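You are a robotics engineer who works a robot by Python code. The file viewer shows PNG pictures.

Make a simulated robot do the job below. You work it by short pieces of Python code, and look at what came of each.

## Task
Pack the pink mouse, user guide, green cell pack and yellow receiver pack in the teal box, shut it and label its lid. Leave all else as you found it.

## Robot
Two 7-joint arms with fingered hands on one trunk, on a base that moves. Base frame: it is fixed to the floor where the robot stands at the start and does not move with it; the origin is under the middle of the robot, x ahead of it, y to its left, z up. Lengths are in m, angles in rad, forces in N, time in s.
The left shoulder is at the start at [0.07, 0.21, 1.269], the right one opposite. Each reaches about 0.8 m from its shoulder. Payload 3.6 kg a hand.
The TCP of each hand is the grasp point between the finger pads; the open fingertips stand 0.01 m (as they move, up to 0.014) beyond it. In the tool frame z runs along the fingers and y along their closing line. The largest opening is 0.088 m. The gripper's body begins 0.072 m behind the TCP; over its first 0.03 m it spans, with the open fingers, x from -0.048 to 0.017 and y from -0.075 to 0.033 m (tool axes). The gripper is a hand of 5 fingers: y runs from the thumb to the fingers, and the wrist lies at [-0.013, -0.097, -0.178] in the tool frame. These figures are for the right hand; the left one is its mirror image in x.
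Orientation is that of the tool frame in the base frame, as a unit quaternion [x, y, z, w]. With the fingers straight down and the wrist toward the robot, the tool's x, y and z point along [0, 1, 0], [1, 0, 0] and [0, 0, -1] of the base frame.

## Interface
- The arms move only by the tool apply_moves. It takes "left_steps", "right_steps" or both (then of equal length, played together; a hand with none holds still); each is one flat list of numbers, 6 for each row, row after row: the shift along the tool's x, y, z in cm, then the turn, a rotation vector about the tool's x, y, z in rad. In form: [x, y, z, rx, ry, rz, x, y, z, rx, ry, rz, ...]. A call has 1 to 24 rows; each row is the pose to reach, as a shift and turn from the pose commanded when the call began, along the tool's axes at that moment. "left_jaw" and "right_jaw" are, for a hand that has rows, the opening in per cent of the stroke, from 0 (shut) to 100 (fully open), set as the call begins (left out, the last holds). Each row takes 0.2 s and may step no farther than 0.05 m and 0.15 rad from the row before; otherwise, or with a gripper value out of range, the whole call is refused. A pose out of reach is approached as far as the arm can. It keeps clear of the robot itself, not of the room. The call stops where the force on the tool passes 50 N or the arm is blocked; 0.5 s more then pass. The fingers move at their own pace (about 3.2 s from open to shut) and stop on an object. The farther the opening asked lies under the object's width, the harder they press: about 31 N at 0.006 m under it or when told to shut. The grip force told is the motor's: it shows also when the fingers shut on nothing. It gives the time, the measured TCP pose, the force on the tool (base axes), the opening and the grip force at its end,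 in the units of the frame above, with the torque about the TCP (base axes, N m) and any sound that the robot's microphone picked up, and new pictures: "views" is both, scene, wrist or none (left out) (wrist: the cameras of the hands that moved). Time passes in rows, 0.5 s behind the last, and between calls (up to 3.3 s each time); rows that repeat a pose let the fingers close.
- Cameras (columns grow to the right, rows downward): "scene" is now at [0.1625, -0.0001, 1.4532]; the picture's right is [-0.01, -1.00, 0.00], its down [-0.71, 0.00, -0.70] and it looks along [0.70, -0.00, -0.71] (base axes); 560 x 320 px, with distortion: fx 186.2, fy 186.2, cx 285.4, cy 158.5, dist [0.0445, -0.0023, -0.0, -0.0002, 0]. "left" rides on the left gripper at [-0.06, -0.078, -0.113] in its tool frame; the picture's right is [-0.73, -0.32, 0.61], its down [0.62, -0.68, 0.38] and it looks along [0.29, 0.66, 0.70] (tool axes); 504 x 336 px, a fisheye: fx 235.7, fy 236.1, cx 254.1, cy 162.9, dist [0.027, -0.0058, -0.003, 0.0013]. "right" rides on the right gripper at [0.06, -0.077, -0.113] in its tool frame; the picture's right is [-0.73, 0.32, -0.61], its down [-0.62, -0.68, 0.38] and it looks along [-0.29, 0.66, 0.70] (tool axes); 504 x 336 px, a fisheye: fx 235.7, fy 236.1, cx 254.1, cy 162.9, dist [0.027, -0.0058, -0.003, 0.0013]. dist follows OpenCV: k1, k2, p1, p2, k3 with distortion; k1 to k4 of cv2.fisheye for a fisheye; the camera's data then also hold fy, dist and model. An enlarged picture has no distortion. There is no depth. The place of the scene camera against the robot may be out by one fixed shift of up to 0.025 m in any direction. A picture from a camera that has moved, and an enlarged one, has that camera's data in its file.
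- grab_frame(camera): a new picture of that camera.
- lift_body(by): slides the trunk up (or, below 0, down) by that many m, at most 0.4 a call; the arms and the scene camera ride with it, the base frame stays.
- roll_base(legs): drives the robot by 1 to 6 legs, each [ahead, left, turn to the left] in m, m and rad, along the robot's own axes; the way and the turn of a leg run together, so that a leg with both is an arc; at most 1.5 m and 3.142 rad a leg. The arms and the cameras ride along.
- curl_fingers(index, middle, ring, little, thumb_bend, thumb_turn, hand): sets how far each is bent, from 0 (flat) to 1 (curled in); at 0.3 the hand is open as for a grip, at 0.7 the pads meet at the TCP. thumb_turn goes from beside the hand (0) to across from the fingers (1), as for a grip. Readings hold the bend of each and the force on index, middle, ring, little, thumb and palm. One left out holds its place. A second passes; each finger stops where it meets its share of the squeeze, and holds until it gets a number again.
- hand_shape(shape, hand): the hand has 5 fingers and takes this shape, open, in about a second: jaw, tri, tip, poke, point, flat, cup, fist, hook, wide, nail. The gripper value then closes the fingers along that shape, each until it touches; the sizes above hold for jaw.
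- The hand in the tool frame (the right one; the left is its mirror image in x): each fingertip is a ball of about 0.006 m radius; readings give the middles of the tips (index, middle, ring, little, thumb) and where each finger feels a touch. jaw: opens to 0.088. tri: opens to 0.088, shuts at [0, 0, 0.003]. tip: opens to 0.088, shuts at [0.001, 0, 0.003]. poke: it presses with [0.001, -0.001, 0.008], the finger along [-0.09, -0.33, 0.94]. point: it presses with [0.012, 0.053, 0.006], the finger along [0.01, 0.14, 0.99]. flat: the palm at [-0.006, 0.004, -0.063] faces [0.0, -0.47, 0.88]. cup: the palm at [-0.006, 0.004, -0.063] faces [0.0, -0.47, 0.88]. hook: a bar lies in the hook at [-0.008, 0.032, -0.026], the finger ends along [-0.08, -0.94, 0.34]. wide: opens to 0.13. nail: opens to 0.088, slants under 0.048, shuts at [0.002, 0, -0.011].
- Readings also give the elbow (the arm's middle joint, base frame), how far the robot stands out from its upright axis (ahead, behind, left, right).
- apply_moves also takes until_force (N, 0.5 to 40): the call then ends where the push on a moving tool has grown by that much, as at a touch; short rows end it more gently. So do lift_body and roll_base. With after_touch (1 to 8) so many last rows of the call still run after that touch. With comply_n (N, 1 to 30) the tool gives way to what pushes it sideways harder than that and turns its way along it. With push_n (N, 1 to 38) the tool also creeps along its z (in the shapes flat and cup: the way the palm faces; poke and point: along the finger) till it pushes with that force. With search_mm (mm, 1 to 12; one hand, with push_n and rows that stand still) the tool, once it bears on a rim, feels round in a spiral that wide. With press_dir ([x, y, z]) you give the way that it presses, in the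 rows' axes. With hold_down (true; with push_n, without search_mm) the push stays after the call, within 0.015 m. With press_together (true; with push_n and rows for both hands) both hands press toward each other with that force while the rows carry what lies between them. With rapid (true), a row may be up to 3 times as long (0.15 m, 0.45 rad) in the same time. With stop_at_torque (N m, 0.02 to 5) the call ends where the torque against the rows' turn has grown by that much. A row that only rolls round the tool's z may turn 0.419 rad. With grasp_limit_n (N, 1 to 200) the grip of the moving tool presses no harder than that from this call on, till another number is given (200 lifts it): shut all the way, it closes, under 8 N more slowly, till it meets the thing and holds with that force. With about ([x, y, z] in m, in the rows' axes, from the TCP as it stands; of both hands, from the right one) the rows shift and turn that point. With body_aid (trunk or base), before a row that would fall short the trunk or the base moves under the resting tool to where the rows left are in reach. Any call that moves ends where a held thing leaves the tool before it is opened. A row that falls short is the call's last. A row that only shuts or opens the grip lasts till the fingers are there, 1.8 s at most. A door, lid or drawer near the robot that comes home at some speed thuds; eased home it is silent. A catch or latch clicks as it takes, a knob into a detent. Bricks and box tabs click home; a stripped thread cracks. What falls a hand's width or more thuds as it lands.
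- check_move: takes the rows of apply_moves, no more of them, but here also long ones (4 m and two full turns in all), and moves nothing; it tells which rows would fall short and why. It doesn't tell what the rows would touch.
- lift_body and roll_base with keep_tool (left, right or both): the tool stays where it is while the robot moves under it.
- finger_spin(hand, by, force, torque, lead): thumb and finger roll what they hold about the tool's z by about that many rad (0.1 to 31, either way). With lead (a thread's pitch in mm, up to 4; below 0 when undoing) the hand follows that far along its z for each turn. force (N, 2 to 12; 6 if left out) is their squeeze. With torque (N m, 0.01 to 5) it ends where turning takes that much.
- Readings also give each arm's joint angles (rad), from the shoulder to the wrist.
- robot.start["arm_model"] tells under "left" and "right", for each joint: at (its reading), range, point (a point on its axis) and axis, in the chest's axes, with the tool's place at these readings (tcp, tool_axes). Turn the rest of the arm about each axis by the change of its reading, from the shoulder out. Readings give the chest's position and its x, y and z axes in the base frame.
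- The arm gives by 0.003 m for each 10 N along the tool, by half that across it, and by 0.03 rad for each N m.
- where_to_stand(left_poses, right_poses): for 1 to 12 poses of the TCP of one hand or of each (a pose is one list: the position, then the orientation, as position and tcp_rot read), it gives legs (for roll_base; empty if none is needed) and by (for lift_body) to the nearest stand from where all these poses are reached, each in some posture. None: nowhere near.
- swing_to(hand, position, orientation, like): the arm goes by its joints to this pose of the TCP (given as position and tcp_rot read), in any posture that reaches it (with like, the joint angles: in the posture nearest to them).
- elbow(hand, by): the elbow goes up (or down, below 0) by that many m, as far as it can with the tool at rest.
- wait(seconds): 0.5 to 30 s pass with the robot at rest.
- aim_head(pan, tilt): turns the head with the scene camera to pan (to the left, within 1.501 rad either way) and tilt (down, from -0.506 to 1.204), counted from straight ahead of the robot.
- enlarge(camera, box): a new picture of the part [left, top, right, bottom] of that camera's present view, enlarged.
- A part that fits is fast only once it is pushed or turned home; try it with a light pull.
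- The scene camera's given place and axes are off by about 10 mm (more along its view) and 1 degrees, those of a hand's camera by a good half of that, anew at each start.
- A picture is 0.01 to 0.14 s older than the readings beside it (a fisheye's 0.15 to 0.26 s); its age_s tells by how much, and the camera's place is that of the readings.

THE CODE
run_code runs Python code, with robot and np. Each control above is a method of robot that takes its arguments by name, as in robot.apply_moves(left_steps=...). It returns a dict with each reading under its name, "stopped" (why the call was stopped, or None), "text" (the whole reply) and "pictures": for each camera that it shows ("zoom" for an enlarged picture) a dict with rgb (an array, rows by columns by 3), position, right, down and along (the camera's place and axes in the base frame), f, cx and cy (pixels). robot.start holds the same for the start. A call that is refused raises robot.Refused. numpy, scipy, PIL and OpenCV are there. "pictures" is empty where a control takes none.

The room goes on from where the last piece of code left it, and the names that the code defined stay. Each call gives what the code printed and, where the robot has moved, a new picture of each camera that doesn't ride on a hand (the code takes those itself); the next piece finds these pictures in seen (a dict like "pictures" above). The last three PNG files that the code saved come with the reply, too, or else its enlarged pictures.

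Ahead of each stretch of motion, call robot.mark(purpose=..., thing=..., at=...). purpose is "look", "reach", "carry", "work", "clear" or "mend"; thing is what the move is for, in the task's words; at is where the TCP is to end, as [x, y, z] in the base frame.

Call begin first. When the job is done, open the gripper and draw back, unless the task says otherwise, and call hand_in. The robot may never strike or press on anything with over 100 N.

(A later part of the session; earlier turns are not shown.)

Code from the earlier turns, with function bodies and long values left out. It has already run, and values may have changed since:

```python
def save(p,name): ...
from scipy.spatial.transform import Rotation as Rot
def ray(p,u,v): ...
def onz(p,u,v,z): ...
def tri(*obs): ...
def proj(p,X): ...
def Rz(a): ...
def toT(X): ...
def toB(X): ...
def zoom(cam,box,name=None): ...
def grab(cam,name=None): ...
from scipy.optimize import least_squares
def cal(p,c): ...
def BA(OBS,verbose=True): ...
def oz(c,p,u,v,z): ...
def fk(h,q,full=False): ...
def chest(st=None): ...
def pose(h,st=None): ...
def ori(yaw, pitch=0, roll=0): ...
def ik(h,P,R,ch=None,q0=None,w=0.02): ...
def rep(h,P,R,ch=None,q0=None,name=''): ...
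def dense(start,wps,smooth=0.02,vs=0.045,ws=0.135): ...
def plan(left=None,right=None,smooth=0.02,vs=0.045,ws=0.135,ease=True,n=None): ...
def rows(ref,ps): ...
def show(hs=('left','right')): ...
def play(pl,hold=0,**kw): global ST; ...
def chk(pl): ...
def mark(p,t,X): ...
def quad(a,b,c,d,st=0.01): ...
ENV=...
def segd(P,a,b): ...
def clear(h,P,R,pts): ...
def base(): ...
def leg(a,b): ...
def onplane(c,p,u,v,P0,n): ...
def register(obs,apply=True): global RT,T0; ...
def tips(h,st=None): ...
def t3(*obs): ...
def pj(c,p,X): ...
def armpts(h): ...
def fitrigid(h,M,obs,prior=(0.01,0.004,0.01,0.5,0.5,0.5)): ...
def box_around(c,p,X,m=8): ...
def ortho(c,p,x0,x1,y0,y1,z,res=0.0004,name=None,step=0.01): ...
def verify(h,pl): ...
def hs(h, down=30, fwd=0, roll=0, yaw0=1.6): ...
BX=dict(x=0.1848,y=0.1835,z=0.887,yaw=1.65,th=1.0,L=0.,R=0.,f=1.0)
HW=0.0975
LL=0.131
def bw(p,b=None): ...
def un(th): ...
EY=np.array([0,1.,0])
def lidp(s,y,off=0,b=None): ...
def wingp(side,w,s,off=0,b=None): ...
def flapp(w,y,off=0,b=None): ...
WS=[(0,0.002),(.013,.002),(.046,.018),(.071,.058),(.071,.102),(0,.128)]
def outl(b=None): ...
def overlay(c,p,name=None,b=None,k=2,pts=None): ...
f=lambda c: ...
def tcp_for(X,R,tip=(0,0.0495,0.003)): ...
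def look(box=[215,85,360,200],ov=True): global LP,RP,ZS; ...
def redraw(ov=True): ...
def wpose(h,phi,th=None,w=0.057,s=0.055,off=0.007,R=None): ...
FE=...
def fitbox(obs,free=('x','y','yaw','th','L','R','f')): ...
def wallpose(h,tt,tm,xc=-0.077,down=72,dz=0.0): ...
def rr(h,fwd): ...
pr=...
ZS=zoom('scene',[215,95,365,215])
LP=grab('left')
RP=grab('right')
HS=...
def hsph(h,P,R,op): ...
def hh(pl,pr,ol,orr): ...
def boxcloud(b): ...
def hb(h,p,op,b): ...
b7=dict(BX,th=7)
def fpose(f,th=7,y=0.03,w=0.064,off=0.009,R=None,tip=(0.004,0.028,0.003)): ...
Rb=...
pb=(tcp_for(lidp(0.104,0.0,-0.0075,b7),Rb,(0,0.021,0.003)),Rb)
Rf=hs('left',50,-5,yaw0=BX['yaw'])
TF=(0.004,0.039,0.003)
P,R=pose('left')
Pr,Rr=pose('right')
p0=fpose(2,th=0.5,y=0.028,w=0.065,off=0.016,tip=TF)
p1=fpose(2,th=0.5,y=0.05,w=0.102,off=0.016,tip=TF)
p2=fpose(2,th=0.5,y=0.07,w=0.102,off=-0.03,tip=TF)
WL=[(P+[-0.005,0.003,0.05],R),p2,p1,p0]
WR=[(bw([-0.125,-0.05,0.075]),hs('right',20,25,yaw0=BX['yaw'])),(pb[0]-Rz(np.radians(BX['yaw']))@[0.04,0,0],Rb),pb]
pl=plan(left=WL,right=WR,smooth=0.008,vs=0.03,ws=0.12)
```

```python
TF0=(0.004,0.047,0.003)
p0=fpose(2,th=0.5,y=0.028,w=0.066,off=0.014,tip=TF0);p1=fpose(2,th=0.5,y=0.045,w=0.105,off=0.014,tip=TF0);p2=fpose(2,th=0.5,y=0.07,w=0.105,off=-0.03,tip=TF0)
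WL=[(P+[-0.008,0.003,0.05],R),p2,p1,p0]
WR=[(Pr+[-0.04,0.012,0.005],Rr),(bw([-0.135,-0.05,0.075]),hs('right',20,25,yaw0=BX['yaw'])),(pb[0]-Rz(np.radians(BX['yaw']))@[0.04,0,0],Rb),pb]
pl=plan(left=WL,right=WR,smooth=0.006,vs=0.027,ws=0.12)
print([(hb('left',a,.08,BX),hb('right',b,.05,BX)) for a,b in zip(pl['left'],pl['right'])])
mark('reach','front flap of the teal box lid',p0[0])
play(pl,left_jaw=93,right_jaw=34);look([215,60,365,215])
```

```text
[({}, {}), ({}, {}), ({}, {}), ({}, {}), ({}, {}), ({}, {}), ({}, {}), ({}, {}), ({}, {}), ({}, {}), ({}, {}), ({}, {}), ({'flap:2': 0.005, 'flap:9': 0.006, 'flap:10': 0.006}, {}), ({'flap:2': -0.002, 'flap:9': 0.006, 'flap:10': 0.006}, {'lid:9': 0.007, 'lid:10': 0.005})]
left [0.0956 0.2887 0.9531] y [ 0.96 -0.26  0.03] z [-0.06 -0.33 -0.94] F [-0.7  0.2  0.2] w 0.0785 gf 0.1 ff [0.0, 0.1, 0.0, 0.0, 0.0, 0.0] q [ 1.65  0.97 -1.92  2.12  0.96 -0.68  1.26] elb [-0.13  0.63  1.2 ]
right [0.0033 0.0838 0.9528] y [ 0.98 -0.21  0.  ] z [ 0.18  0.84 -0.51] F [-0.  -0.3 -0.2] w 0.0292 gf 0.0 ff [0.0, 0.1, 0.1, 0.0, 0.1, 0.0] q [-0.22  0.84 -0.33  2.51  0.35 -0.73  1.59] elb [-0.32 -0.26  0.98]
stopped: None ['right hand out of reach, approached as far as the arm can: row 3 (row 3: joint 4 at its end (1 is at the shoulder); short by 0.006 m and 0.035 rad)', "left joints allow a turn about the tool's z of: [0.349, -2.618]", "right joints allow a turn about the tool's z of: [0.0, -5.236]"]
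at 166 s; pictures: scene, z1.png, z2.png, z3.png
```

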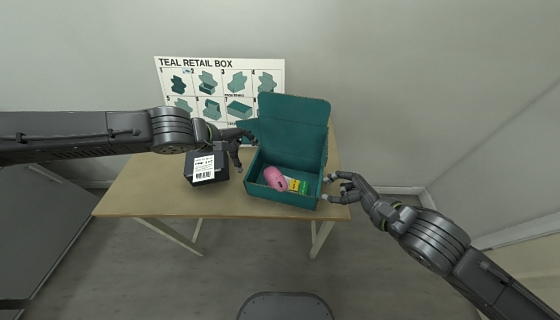

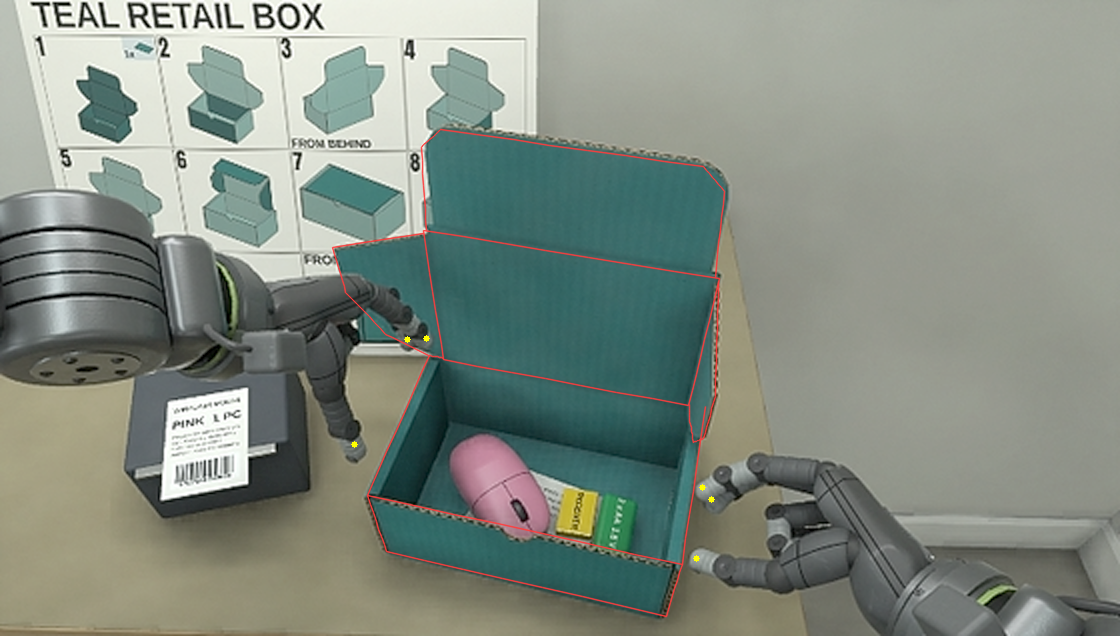

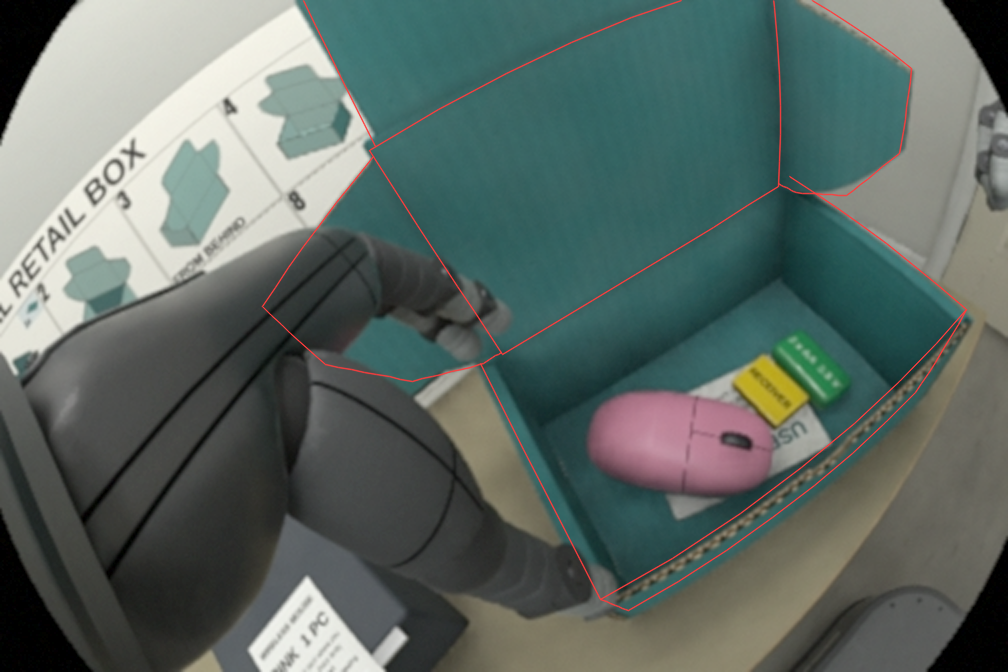

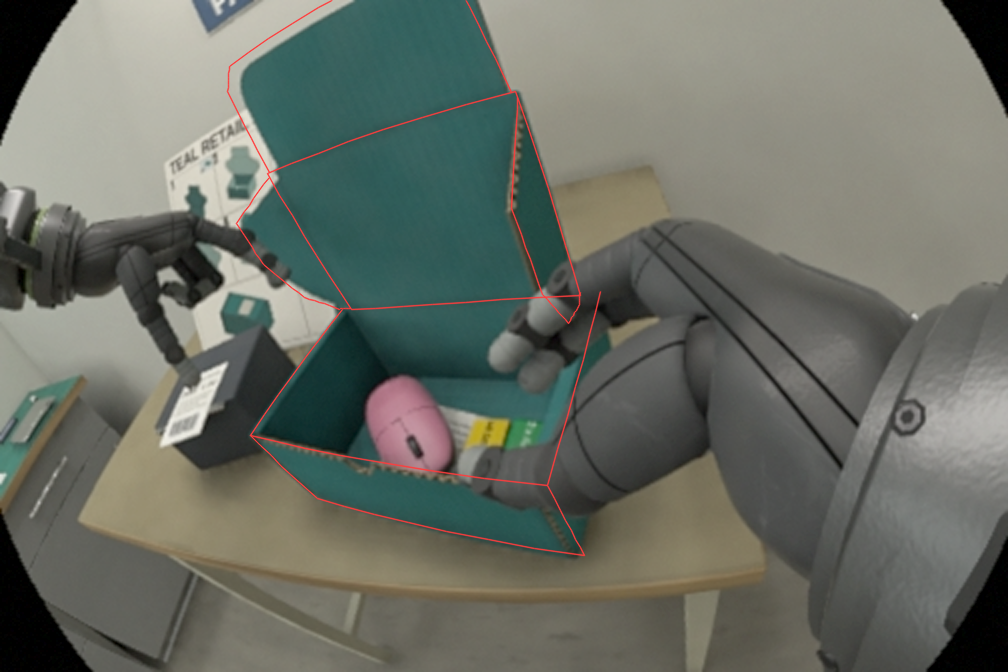

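```python
Rpin=hs('right',76,0,yaw0=BX['yaw']);ppin=(bw([-0.131,-0.04,-0.011]),Rpin)
poses=[('right','now',pose('right')),('right','mid',WR[1]),('right','brace',pb),('right','pinchup',(ppin[0]+[0,0,.04],Rpin)),('right','pinch',ppin),('left','flap0',p0),('left','flap60',fpose(60,y=0.028,w=0.065,tip=TF)),('left','flap150',fpose(150,y=0.028,w=0.065,tip=TF)),('left','wing0',(np.array([.155,.34,.945]),hs('left',32))),('left','wing170',(np.array([.125,.225,.95]),hs('left',32,10))),('left','label',(np.array([0.065,0.428,0.88]),ori(16,68))),('left','label-20',(np.array([0.065,0.428,0.88]),ori(-15,68)))]
for cx,cy,cz in [(-.46,.17,1.19),(-.46,.2,1.25),(-.44,.2,1.28)]:
    ch=(np.array([cx,cy,cz]),np.eye(3));print(ch[0])
    for h,n,p in poses: rep(h,*p,ch,name='  '+n)
```

```text
[-0.46  0.17  1.19]
  now right [ 0.13  0.76 -0.47  2.25  0.56 -0.74  1.46] err 0.000 0.000 elb [-0.34 -0.24  0.96] wr [-0.12 -0.05  1.03]
  mid right [-0.06  0.15 -0.5   2.25 -0.26 -0.87  1.69] err 0.000 0.000 elb [-0.38 -0.07  0.88] wr [-0.16  0.07  1.01]
  brace right [ 0.4   0.04 -0.9   1.55 -1.29 -1.06  2.94] err 0.000 0.001 elb [-0.26 -0.03  0.91] wr [-0.07  0.19  0.94]
  pinchup right [ 1.34  0.52 -1.67  2.03  0.61 -1.39  1.91] err 0.000 0.001 elb [-0.12 -0.17  1.12] wr [-0.08  0.12  1.09]
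  pinch right [ 1.13  0.51 -1.57  1.97  0.46 -1.39  1.82] err 0.000 0.001 elb [-0.14 -0.17  1.07] wr [-0.08  0.12  1.05]
  flap0 left [ 1.58  0.71 -1.5   1.57  1.71 -0.74  0.78] err 0.000 0.000 elb [-0.14  0.56  1.19] wr [0.07 0.35 1.22]
  flap60 left [ 1.65  0.9  -1.69  1.93  1.53 -0.59  1.03] err 0.000 0.000 elb [-0.18  0.6   1.2 ] wr [-0.    0.37  1.18]
  flap150 left [ 1.49  0.81 -1.77  1.78  1.46 -0.42  0.95] err 0.000 0.000 elb [-0.16  0.58  1.17] wr [0.02 0.36 1.09]
  wing0 left [ 1.71  0.8  -2.36  1.44  0.86  0.34  1.99] err 0.000 0.001 elb [-0.16  0.59  1.2 ] wr [0.05 0.49 1.03]
  wing170 left [ 1.    0.8  -1.32  1.78  0.49 -0.46  1.96] err 0.000 0.000 elb [-0.19  0.58  1.07] wr [-0.    0.36  1.03]
  label left [ 0.41  0.84 -1.24  1.77 -1.22 -1.39  2.04] err 0.000 0.001 elb [-0.29  0.59  0.99] wr [-0.13  0.38  0.86]
  label-20 left [ 1.19  0.97 -2.28  1.69 -1.31 -1.39  2.69] err 0.000 0.001 elb [-0.22  0.62  1.1 ] wr [-0.13  0.49  0.86]
[-0.46  0.2   1.25]
  now right [ 0.05  0.85 -0.52  2.1   0.58 -0.48  1.41] err 0.000 0.000 elb [-0.36 -0.23  1.04] wr [-0.12 -0.05  1.03]
  mid right [-0.18  0.18 -0.38  2.13 -0.19 -0.62  1.64] err 0.000 0.000 elb [-0.42 -0.05  0.95] wr [-0.16  0.07  1.01]
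  brace right [ 0.16 -0.08 -0.58  1.51 -1.56 -0.74  2.98] err 0.005 0.059 elb [-0.32  0.03  0.95] wr [-0.07  0.19  0.96]
  pinchup right [ 0.86  0.58 -1.32  1.99  0.34 -1.39  1.61] err 0.000 0.001 elb [-0.18 -0.15  1.08] wr [-0.08  0.12  1.09]
  pinch right [ 0.37  0.36 -0.82  1.9   0.06 -1.38  1.16] err 0.000 0.000 elb [-0.27 -0.1   0.98] wr [-0.08  0.12  1.05]
  flap0 left [ 1.51  0.64 -1.58  1.56  1.6  -0.61  0.85] err 0.000 0.000 elb [-0.13  0.57  1.23] wr [0.07 0.35 1.22]
  flap60 left [ 1.59  0.79 -1.81  1.89  1.29 -0.46  1.22] err 0.000 0.000 elb [-0.16  0.61  1.25] wr [-0.    0.37  1.18]
  flap150 left [ 1.44  0.68 -1.9   1.68  1.22 -0.27  1.18] err 0.000 0.000 elb [-0.14  0.58  1.21] wr [0.02 0.36 1.09]
  wing0 left [ 1.47  0.74 -2.18  1.34  0.93  0.3   1.83] err 0.000 0.000 elb [-0.15  0.6   1.21] wr [0.05 0.49 1.03]
  wing170 left [ 0.8   0.65 -1.2   1.64  0.36 -0.43  1.89] err 0.000 0.000 elb [-0.2   0.57  1.08] wr [-0.    0.36  1.03]
  label left [ 0.36  0.66 -1.24  1.53 -1.34 -1.39  2.13] err 0.000 0.001 elb [-0.29  0.58  1.01] wr [-0.13  0.38  0.86]
  label-20 left [ 0.92  0.83 -2.07  1.47 -1.37 -1.39  2.69] err 0.000 0.001 elb [-0.22  0.62  1.1 ] wr [-0.13  0.49  0.86]
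[-0.44  0.2   1.28]
  now right [-0.03  0.85 -0.54  2.08  0.48 -0.39  1.44] err 0.000 0.000 elb [-0.35 -0.23  1.07] wr [-0.12 -0.05  1.03]
  mid right [-0.29  0.13 -0.35  2.09 -0.2  -0.5   1.58] err 0.000 0.000 elb [-0.43 -0.04  0.98] wr [-0.16  0.07  1.01]
  brace right [ 0.1  -0.06 -0.6   1.53 -1.57 -0.76  2.98] err 0.009 0.104 elb [-0.32  0.02  0.98] wr [-0.08  0.19  0.97]
  pinchup right [ 0.65  0.55 -1.2   1.99  0.19 -1.39  1.53] err 0.000 0.001 elb [-0.2  -0.15  1.07] wr [-0.08  0.12  1.09]
  pinch right [ 0.28  0.36 -0.83  1.9  -0.02 -1.31  1.18] err 0.000 0.000 elb [-0.27 -0.1   1.  ] wr [-0.08  0.12  1.05]
  flap0 left [ 1.5   0.67 -1.68  1.64  1.51 -0.52  0.95] err 0.000 0.000 elb [-0.12  0.58  1.26] wr [0.07 0.35 1.22]
  flap60 left [ 1.52  0.81 -1.82  1.95  1.09 -0.43  1.37] err 0.000 0.000 elb [-0.14  0.61  1.26] wr [-0.    0.37  1.18]
  flap150 left [ 1.33  0.7  -1.85  1.71  1.   -0.28  1.32] err 0.000 0.000 elb [-0.13  0.59  1.21] wr [0.02 0.36 1.09]
  wing0 left [ 1.35  0.77 -2.09  1.36  0.96  0.29  1.7 ] err 0.000 0.000 elb [-0.14  0.61  1.21] wr [0.05 0.49 1.03]
  wing170 left [ 0.66  0.63 -1.12  1.65  0.28 -0.41  1.86] err 0.000 0.000 elb [-0.2   0.57  1.08] wr [-0.    0.36  1.03]
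  label left [ 0.27  0.61 -1.19  1.44 -1.43 -1.39  2.19] err 0.000 0.001 elb [-0.29  0.56  1.03] wr [-0.13  0.38  0.86]
  label-20 left [ 0.76  0.81 -1.95  1.39 -1.46 -1.39  2.71] err 0.000 0.001 elb [-0.22  0.61  1.11] wr [-0.13  0.49  0.86]
at 166 s; pictures: none, as the robot has not moved
```

```python
mark('reach','front flap of the teal box lid',p0[0])
ST=robot.roll_base(legs=[[-0.062,0,0]],keep_tool='both');show();print(base())
def chk(pl):
    N=len(next(iter(pl.values())));idx=np.unique(np.linspace(0,N-1,min(N,24)).round().astype(int))
    t=robot.check_move(**{h+'_steps':rows(pose(h),[p[i] for i in idx]) for h,p in pl.items()})['text']
    print([l for l in t.split('\n') if 'fingertips at' not in l]);return 'fall short' not in t
WL=[p2,p1,p0]
WR=[(bw([-0.135,-0.05,0.075]),hs('right',20,25,yaw0=BX['yaw'])),(pb[0]-Rz(np.radians(BX['yaw']))@[0.04,0,0],Rb),pb]
pl=plan(left=WL,right=WR,smooth=0.006,vs=0.027,ws=0.12)
print([(hb('left',a,.08,BX),hb('right',b,.03,BX)) for a,b in zip(pl['left'],pl['right'])])
if chk(pl): play(pl)
look([215,60,365,200])
```

```text
left [0.096  0.2883 0.9526] y [ 0.96 -0.26  0.03] z [-0.06 -0.33 -0.94] F [ 0.2 -0.3  0.1] w 0.0785 gf 0.1 ff [0.1, 0.0, 0.0, 0.0, 0.0, 0.1] q [ 1.67  0.84 -1.94  1.86  1.17 -0.58  1.06] elb [-0.17  0.6   1.2 ]
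right [0.004  0.0825 0.9519] y [ 0.98 -0.21 -0.  ] z [ 0.18  0.84 -0.51] F [-0.5 -0.1  0.2] w 0.0296 gf 0.0 ff [0.1, 0.1, 0.1, 0.1, 0.1, 0.0] q [ 0.03  0.8  -0.42  2.33  0.49 -0.74  1.52] elb [-0.33 -0.25  0.97]
stopped: None []
[-0.4471  0.1663  0.0314]
[({}, {}), ({}, {}), ({}, {}), ({}, {}), ({}, {}), ({}, {}), ({}, {}), ({}, {}), ({}, {}), ({}, {}), ({'flap:2': 0.004, 'flap:9': 0.006, 'flap:10': 0.006}, {}), ({'flap:2': -0.002, 'flap:9': 0.006, 'flap:10': 0.006}, {})]
['every row is in reach']
left [0.1306 0.2088 1.0907] y [ 0.96 -0.27 -0.  ] z [-0.18 -0.62 -0.77] F [-0.3 -0.6 -0.7] w 0.078 gf 0.0 ff [0.0, 0.4, 0.0, 0.1, 0.1, 0.1] q [ 1.76  0.7  -1.74  1.63  1.84 -0.61  0.78] elb [-0.14  0.56  1.23]
right [0.1276 0.1945 0.9878] y [ 0.45 -0.88  0.14] z [0.88 0.47 0.08] F [ 0.3  0.1 -0.8] w 0.0296 gf 0.1 ff [0.0, 0.0, 0.1, 0.1, 0.0, 0.0] q [ 0.22 -0.05 -0.71  1.64 -1.45 -0.91  2.85] elb [-0.28 -0.    0.9 ]
stopped: None ['left_touch: [-, [0.0107, 0.0587, -0.0072], -, -, -]', "left joints allow a turn about the tool's z of: [1.396, -1.571]", "right joints allow a turn about the tool's z of: [0.175, -5.411]"]
at 172 s; pictures: scene, z1.png, z2.png, z3.png
```

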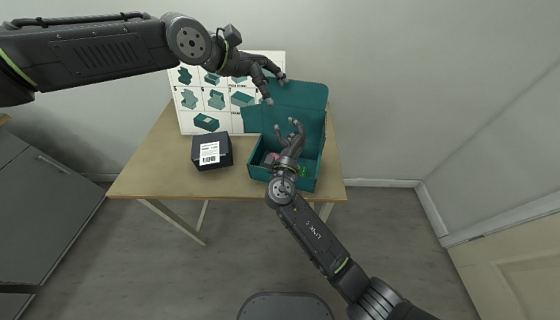

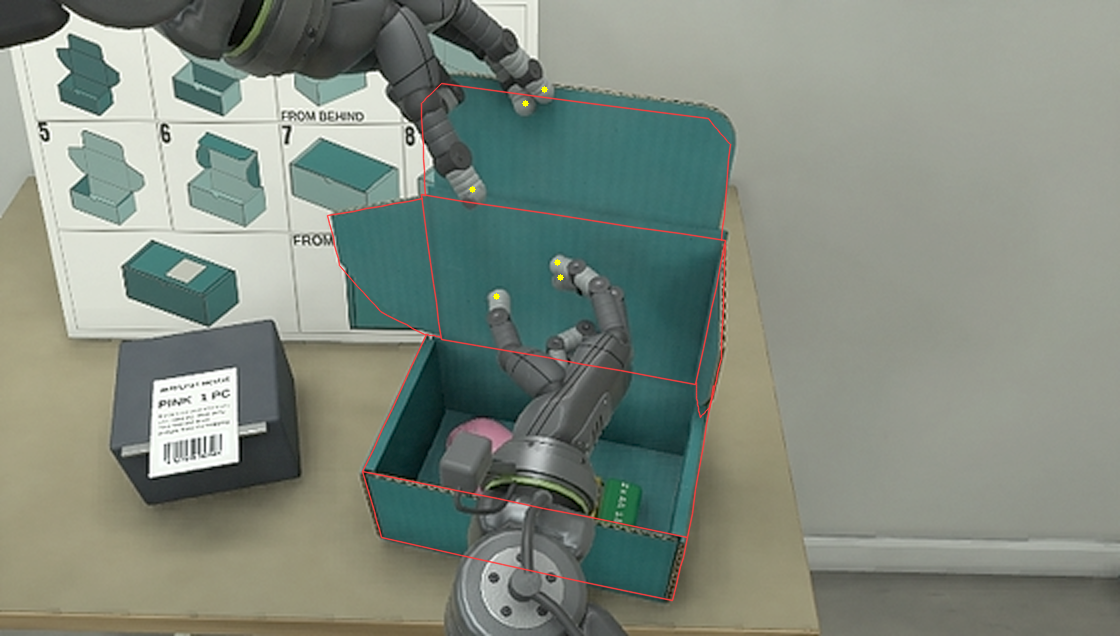

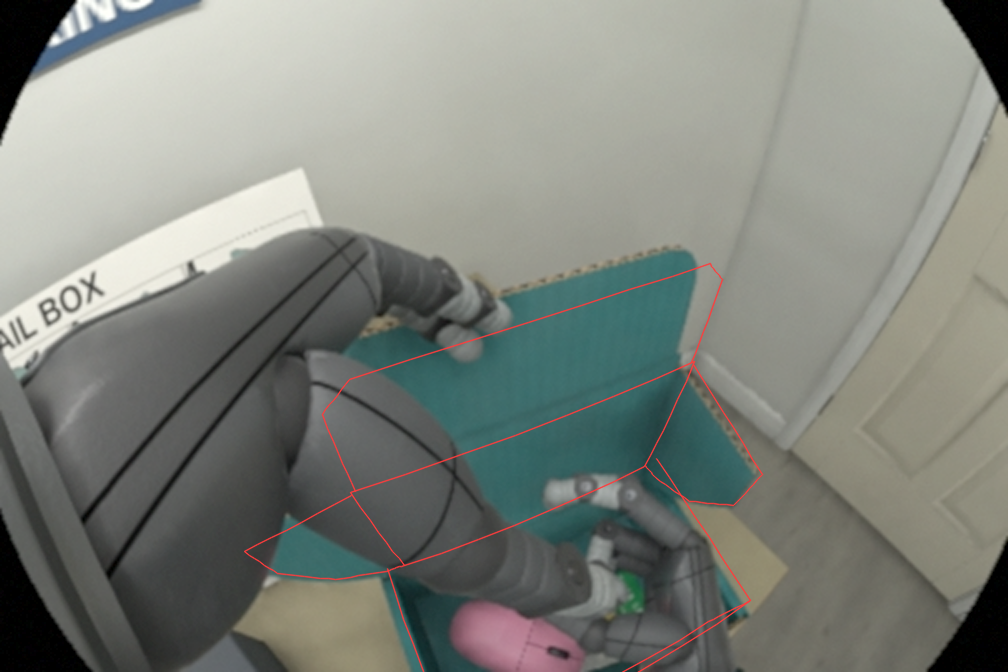

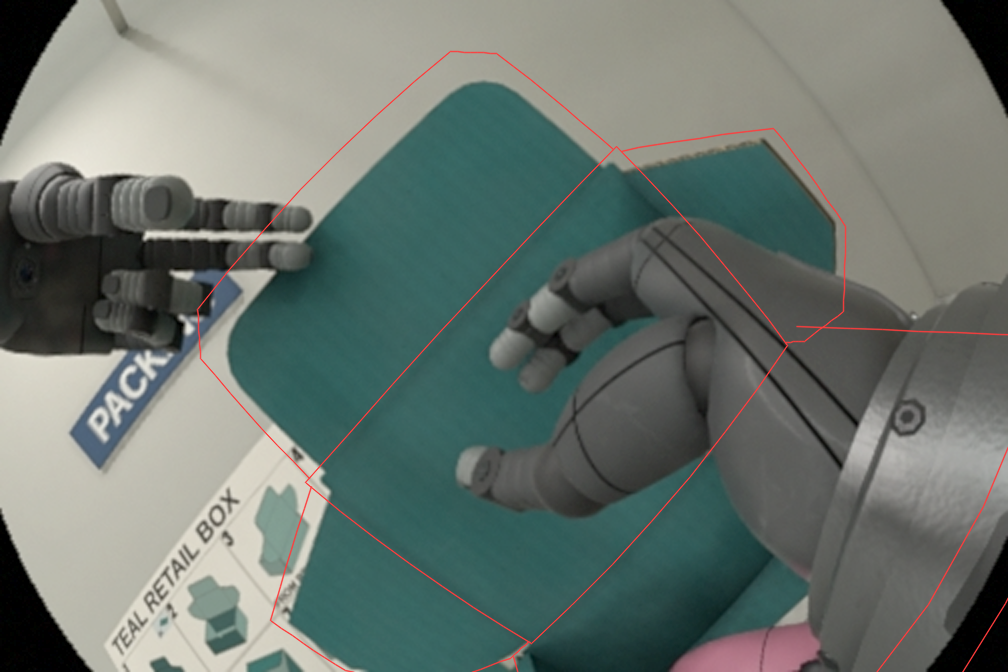

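```python
P,R=pose('left');ex=Rz(np.radians(BX['yaw']))@[1,0,0]
mark('mend','front flap of the teal box lid',P+ex*0.003-[0,0,.004])
play({'left':[(P+ex*a+[0,0,z],R) for a,z in [(0,.014),(0,.026),(.002,.027),(.003,.026),(.003,.012),(.003,0),(.003,-.004)]]});look([215,60,365,200]);print(tips('left'))
```

```text
left [0.133  0.2092 1.0954] y [ 0.96 -0.26  0.04] z [-0.14 -0.63 -0.76] F [ 1.3  3.8 16.6] w 0.0801 gf 0.0 ff [0.0, 16.7, 0.0, 0.0, 0.1, 0.0] q [ 1.74  0.7  -1.72  1.63  1.8  -0.59  0.79] elb [-0.14  0.56  1.23]
stopped: None ['left_touch: [-, [0.0054, 0.0594, 0.0059], -, -, -]', "left joints allow a turn about the tool's z of: [1.396, -1.571]"]
[[0.1765 0.1897 1.1   ]
 [0.1874 0.1956 1.0965]
 [0.1392 0.2561 1.1169]
 [0.1398 0.2663 1.1153]
 [0.0872 0.2206 1.0919]]
at 174 s; pictures: scene, z1.png, z2.png, z3.png
```

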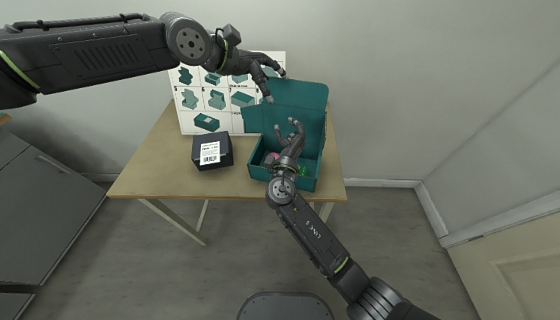

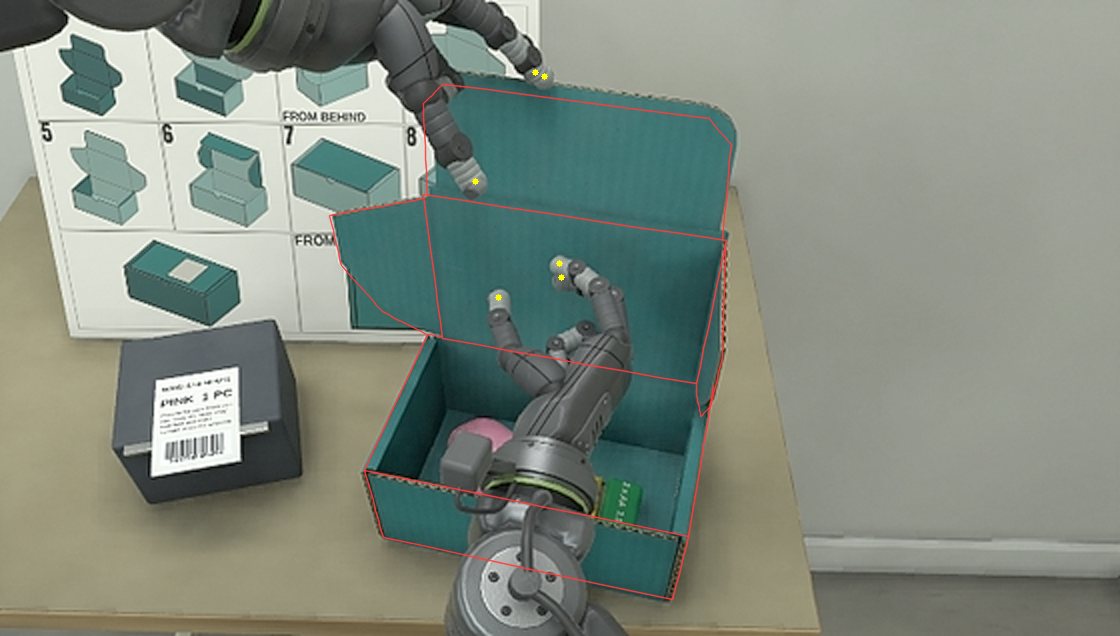

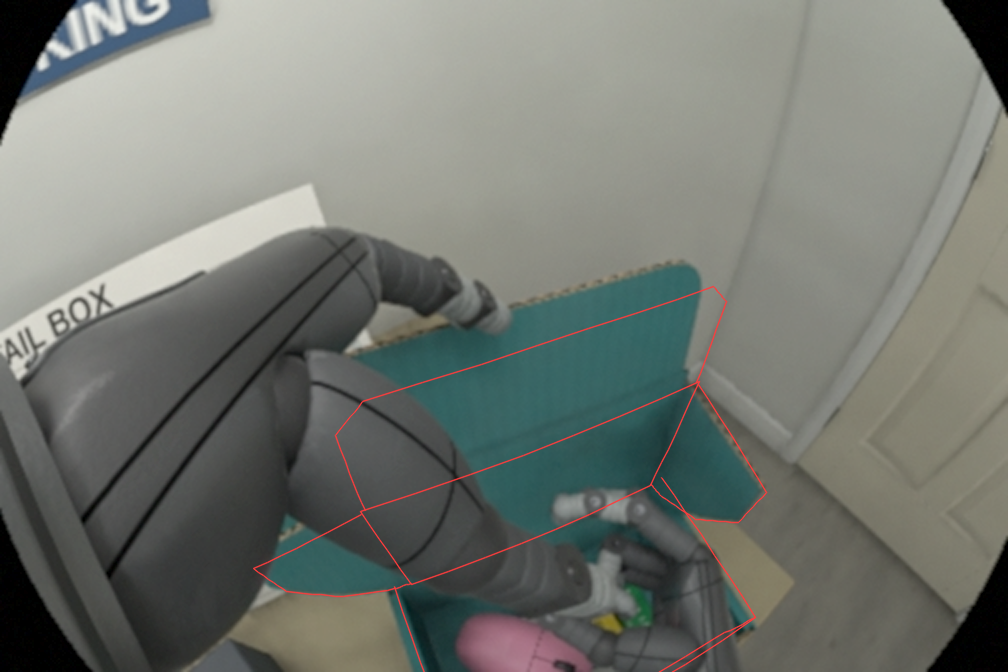

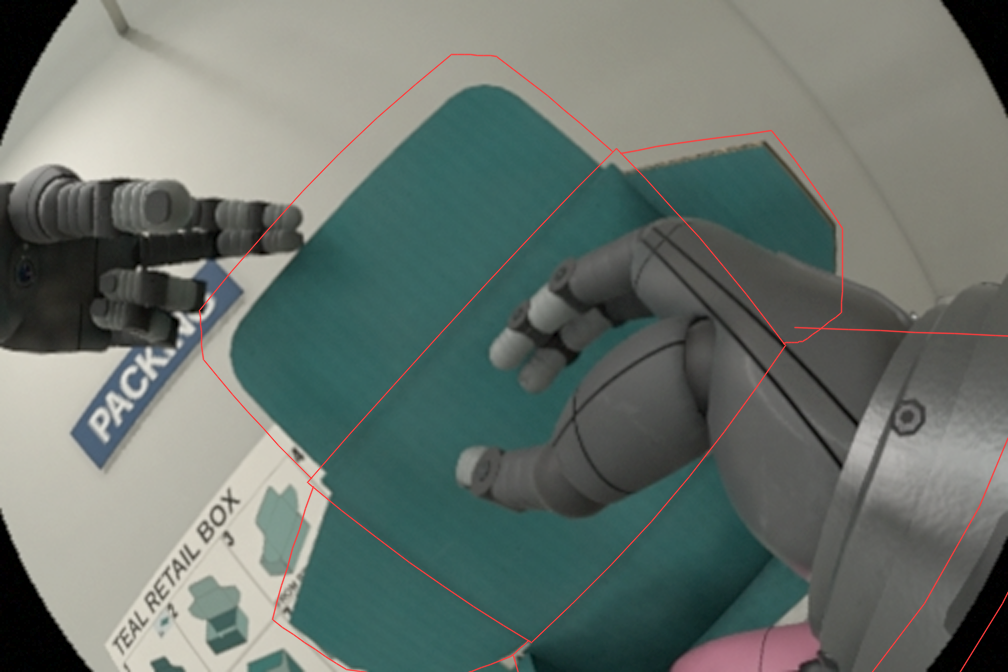

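```python
P,R=pose('left')
mark('mend','front flap of the teal box lid',P+ex*0.022+[0,0,.012])
play({'left':[(P+ex*a+[0,0,z],R) for a,z in [(0,.012),(0.004,.021),(.015,.022),(.022,.02)]]});look([215,60,365,200]);print(tips('left'))
```

```text
left [0.1537 0.2033 1.1046] y [ 0.96 -0.27  0.01] z [-0.17 -0.62 -0.77] F [ 0.5 -0.   0.9] w 0.0788 gf 0.1 ff [0.0, 0.0, 0.0, 0.1, 0.1, 0.0] q [ 1.74  0.63 -1.69  1.5   1.9  -0.66  0.7 ] elb [-0.13  0.54  1.24]
stopped: None ["left joints allow a turn about the tool's z of: [1.222, -1.571]"]
[[0.1971 0.1834 1.1077]
 [0.1996 0.1966 1.0946]
 [0.1609 0.25   1.1264]
 [0.1615 0.2602 1.1249]
 [0.1079 0.2152 1.1025]]
at 175 s; pictures: scene, z1.png, z2.png, z3.png
```

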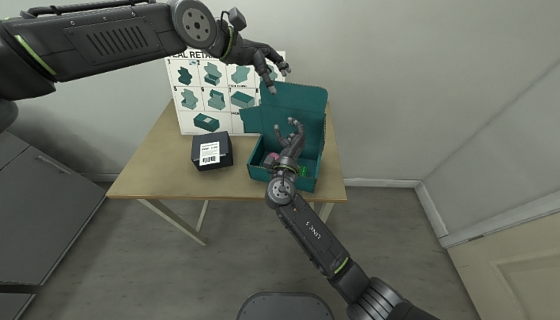

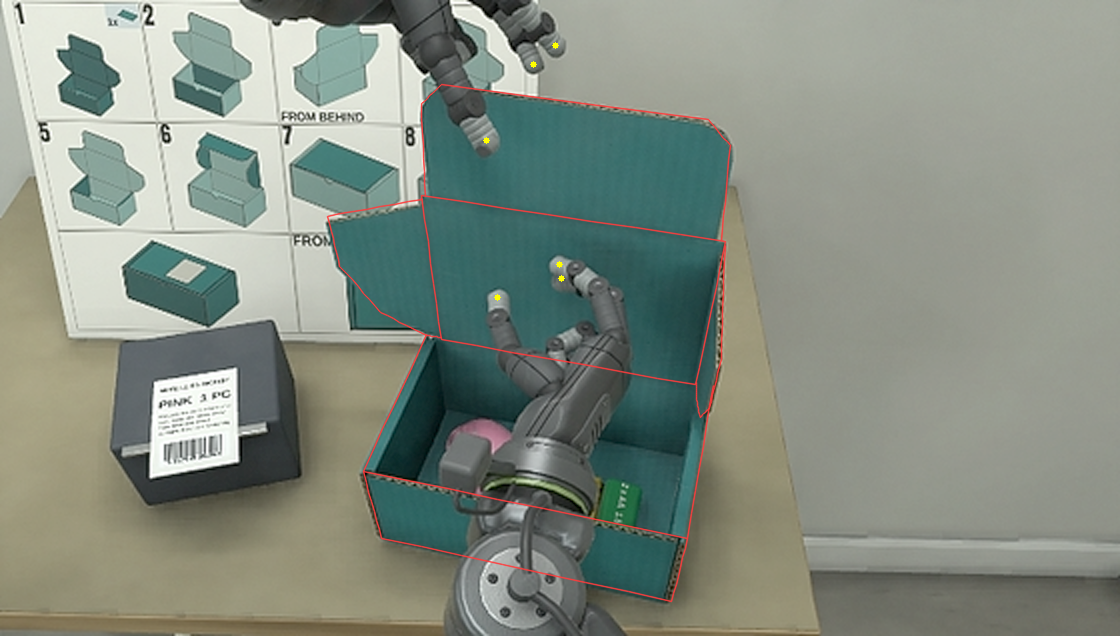

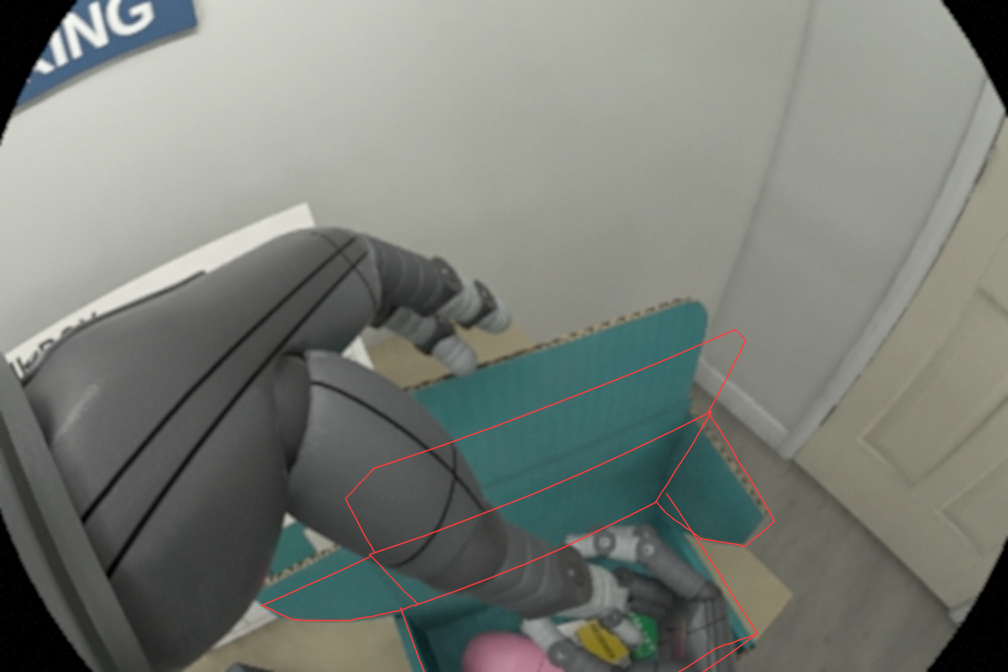

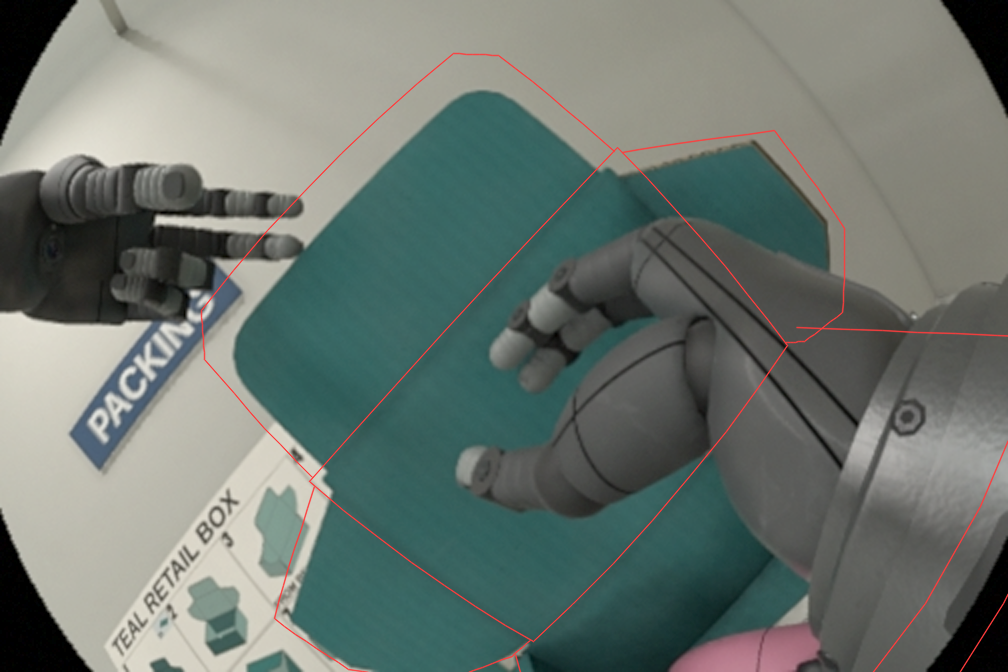

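```python
BX.update(LL=0.131,FL=0.08)
def flapp(w,y,off=0,b=None):
    b=b or BX;u,n=un(b['th']);u2,n2=un(b['th']+b['f']);return bw(b['LL']*u+w*u2+y*EY-off*n2,b)
FE.update({'lidL':lambda b:lidp(b['LL'],HW,0,b),'lidR':lambda b:lidp(b['LL'],-HW,0,b),'fL':lambda b:flapp(b['FL'],.075,0,b),'fR':lambda b:flapp(b['FL'],-.075,0,b),'fM':lambda b:flapp(b['FL'],0,0,b)})
def fitbox(obs,free=('x','y','yaw','th','L','R','f')):
    pic={'s':ZS,'l':LP,'r':RP};lin=('x','y','z','LL','FL')
    def f(x):
        b=dict(BX);b.update(zip(free,x))
        return np.r_[np.concatenate([(pj(c,pic[c],FE[n](b))[0]-[u/2,v/2])/(1.5 if c=='s' else 3.0) for n,c,u,v in obs]),[(xi-BX[k])*(1 if k in lin else 0.005) for k,xi in zip(free,x)]]
    s=least_squares(f,[BX[k] for k in free],x_scale=[0.01 if k in lin else 3 for k in free],loss='soft_l1');BX.update(zip(free,map(float,s.x)));print({k:round(v,4) for k,v in BX.items()},s.fun[:2*len(obs)].round(1))
fitbox([('FLt','s',361,473),('FRt','s',686,539),('FRb','s',671,602),('FLb','s',380,539),('BLt','s',425,338),('lidR','s',724,241),('lidR','l',693,410),('lidR','r',610,168),('lidL','s',421,198),('lidL','r',322,470),('wRt','l',775,513),('wRt','r',753,141),('wLt','s',329,218),('wLt','r',289,622),('fR','s',708,119),('fL','s',442,86),('fR','l',676,299),('fR','r',455,102),('fL','r',245,325),('FRt','l',758,638)],free=('x','y','z','yaw','th','L','R','f','LL','FL'))
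print(flapp(BX['FL'],0.03),lidp(0.104,0),tips('right')[:2])
```

```text
{'x': 0.1608, 'y': 0.1737, 'z': 0.8838, 'yaw': -10.4323, 'th': -2.9438, 'L': 2.0039, 'R': 82.3159, 'f': -7.9142, 'LL': 0.128, 'FL': 0.0738} [ 0.4  0.5 -0.1  0.  -0.3 -0.2  0.3  0.5 -0.3  0.1 -0.5 -0.3  0.6 -0.5  1.3 -0.2  0.9 -0.6  0.   3.1 -1.6 -0.1  0.5 -0.2 -0.4 -0.5 -1.7 -0.1 -0.5
 -0.9  3.9 -0.6  1.8  2.5  2.1  0.  -0.3  1.7 -0.7 -0.6]
[0.1864 0.1994 1.0841] [0.1661 0.1727 0.9877] [[0.1377 0.1775 0.9983]
 [0.1397 0.1757 0.9848]]
at 175 s; pictures: none, as the robot has not moved
```

```python
BX['z']=0.8855;LL=BX['LL']=0.1285;FL=BX['FL']=0.074
def outl(b=None):
    b=b or BX
    o=[bw([[0.002,.11,0],[-.132,.11,0],[-.132,-.11,0],[0.002,-.11,0]],b),bw([[-.132,.11,0],[-.132,.11,-.085],[-.132,-.11,-.085],[-.132,-.11,0]],b)]
    o.append(np.array([lidp(s,y,0,b) for s,y in [(0,HW),(LL,HW),(LL,-HW),(0,-HW),(0,HW)]]))
    for sd in 'LR': o.append(np.array([wingp(sd,w,s,0,b) for w,s in WS]))
    o.append(np.array([flapp(w,y,0,b) for w,y in [(0,.093),(FL-.014,.088),(FL,.075),(FL,-.075),(FL-.014,-.088),(0,-.093)]]))
    return o
TM=(0.008,0.047,0.003)
seq=[fpose(-8,th=-3,y=0.03,w=0.068,off=0.016,tip=TM),fpose(-8,th=-3,y=0.03,w=0.059,off=0.014,tip=TM)]+[fpose(f_,th=t,y=0.03,w=0.059,off=0.008,tip=TM) for t,f_ in [(-1,-3),(3,2),(6,9),(7,20),(7,32),(7,44),(7,54)]]
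print([hh(p,pose('right'),.08,.03)[0] for p in seq])
mark('work','front flap of the teal box lid',seq[-1][0])
if chk({'left':seq}): play({'left':seq});show(['right']);BX.update(th=7,f=54)
look([215,60,365,200])
```

```text
[0.083, 0.076, 0.074, 0.07, 0.066, 0.053, 0.042, 0.031, 0.022]
['every row is in reach']
left [0.0595 0.2231 1.0594] y [ 0.96 -0.27  0.  ] z [-0.17 -0.62 -0.77] F [ 0.9 -1.4  3.8] w 0.0786 gf 0.1 ff [0.1, 0.1, 3.3, 0.0, 0.1, 0.0] q [ 1.78  0.87 -1.84  1.96  1.56 -0.52  1.06] elb [-0.17  0.6   1.23]
stopped: None ['left_touch: [-, -, [0.0301, 0.0218, -0.0248], -, -]', 'right_touch: [[0.0113, 0.0212, 0.0103], -, -, -, -]', "left joints allow a turn about the tool's z of: [0.175, -2.094]"]
right [0.1267 0.1938 0.9885] y [ 0.45 -0.88  0.14] z [0.88 0.47 0.09] F [-2.   1.4 -0.7] w 0.0294 gf 0.0 ff [1.8, 0.0, 0.1, 0.0, 0.1, 0.0] q [ 0.22 -0.05 -0.71  1.64 -1.45 -0.91  2.86] elb [-0.28 -0.01  0.9 ]
stopped: None ['left_touch: [-, -, [0.0301, 0.0218, -0.0248], -, -]', 'right_touch: [[0.0113, 0.0212, 0.0103], -, -, -, -]', "left joints allow a turn about the tool's z of: [0.175, -2.094]"]
at 177 s; pictures: scene, z1.png, z2.png, z3.png
```

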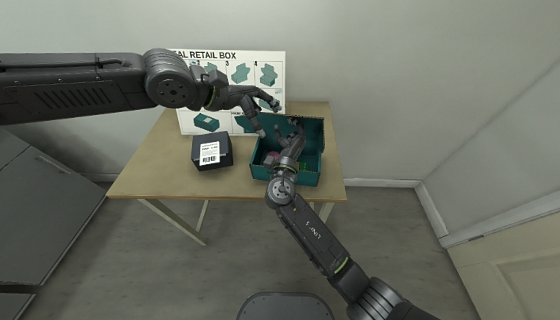

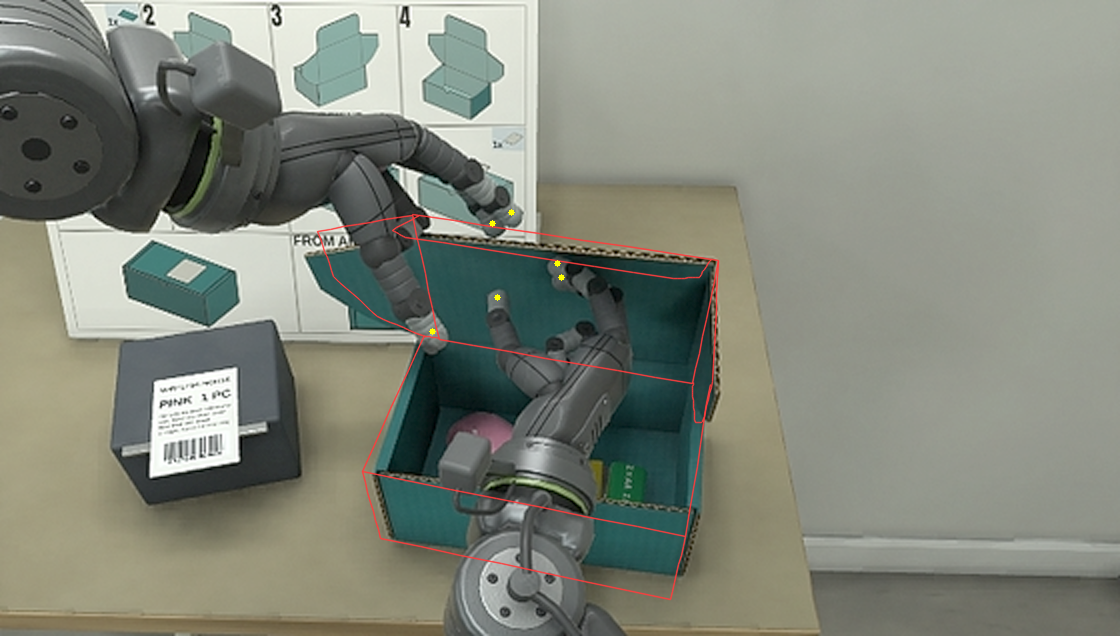

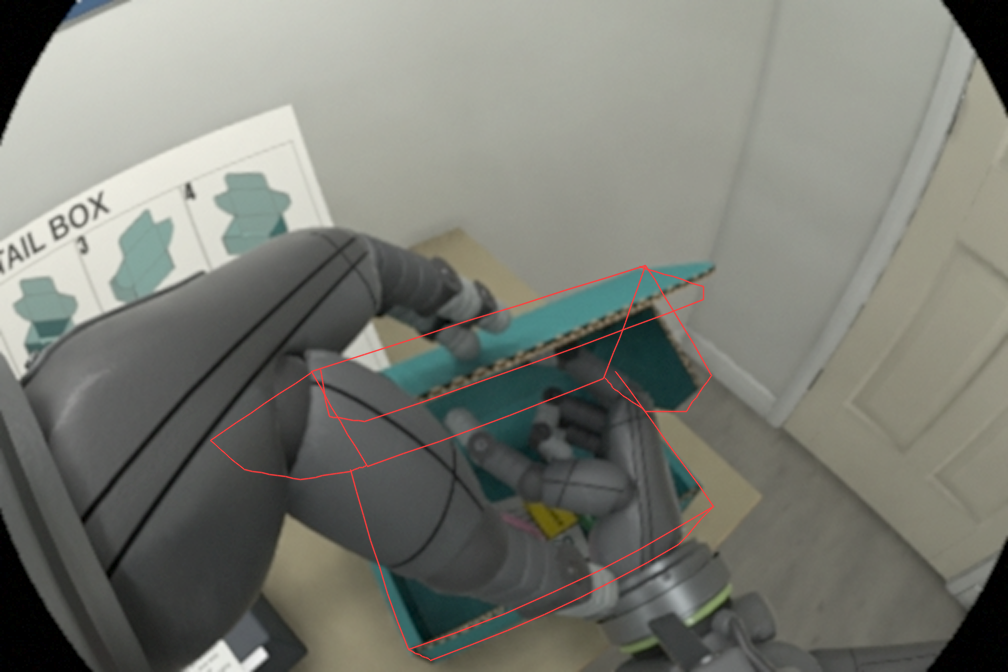

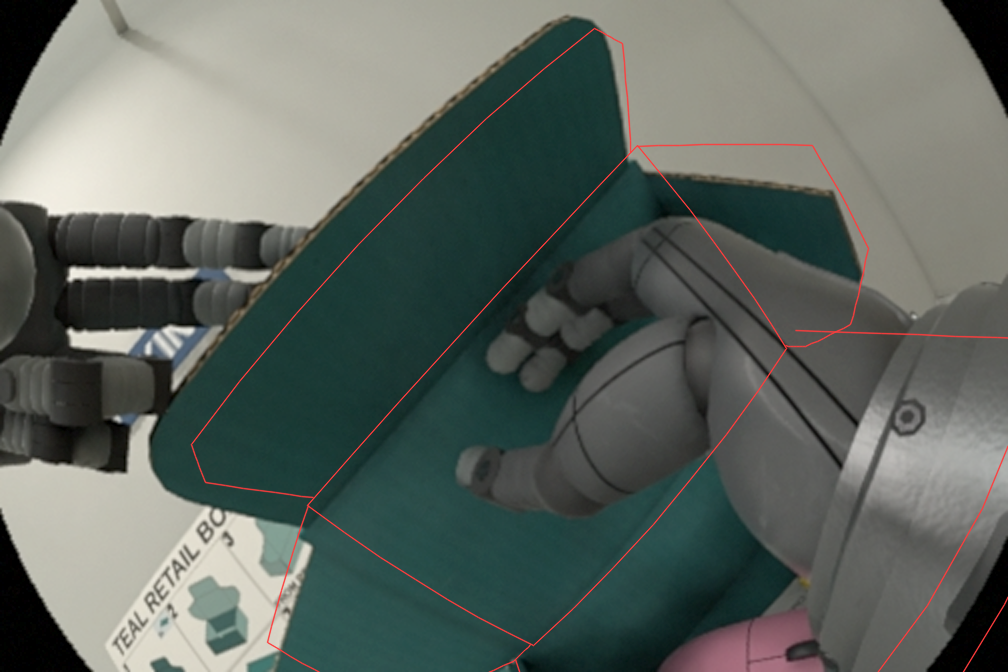

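```python
fitbox([('FLt','s',373,473),('FRt','s',700,509),('FRb','s',684,575),('FLb','s',392,540),('lidR','s',718,262),('lidR','l',716,267),('lidR','r',634,160),('lidL','r',303,530),('wRt','l',704,393),('wRt','r',834,192),('wLt','s',306,254),('fR','l',628,300),('fR','r',558,19),('fL','r',160,420),('FRt','l',700,486),('wRb','s',711,421)])
print(flapp(FL,0.03),tips('left'),tips('right')[:2]);redraw()
```

```text
{'x': 0.1732, 'y': 0.1768, 'z': 0.8855, 'yaw': -5.1788, 'th': 16.593, 'L': 1.5347, 'R': 80.5375, 'f': 32.6165, 'LL': 0.1285, 'FL': 0.074} [  0.   -0.4  -0.    0.5  -0.3   0.   -0.5  -0.5  -1.5   1.3 -12.4   0.9   1.2  -0.5  -0.1   0.8  -0.3  -2.4  -1.2  -2.4  -0.3  -0.1  12.6  -4.2
   2.3  -0.3   0.4  -0.5   0.4  -1.3  -0.7  -0.8]
[0.0836 0.2151 1.057 ] [[0.1029 0.2031 1.0623]
 [0.1061 0.2143 1.0514]
 [0.0673 0.2681 1.0817]
 [0.0674 0.2798 1.08  ]
 [0.0137 0.235  1.0575]] [[0.1374 0.1782 0.9987]
 [0.1392 0.176  0.9854]]
at 177 s; pictures: z1.png, z2.png, z3.png
```

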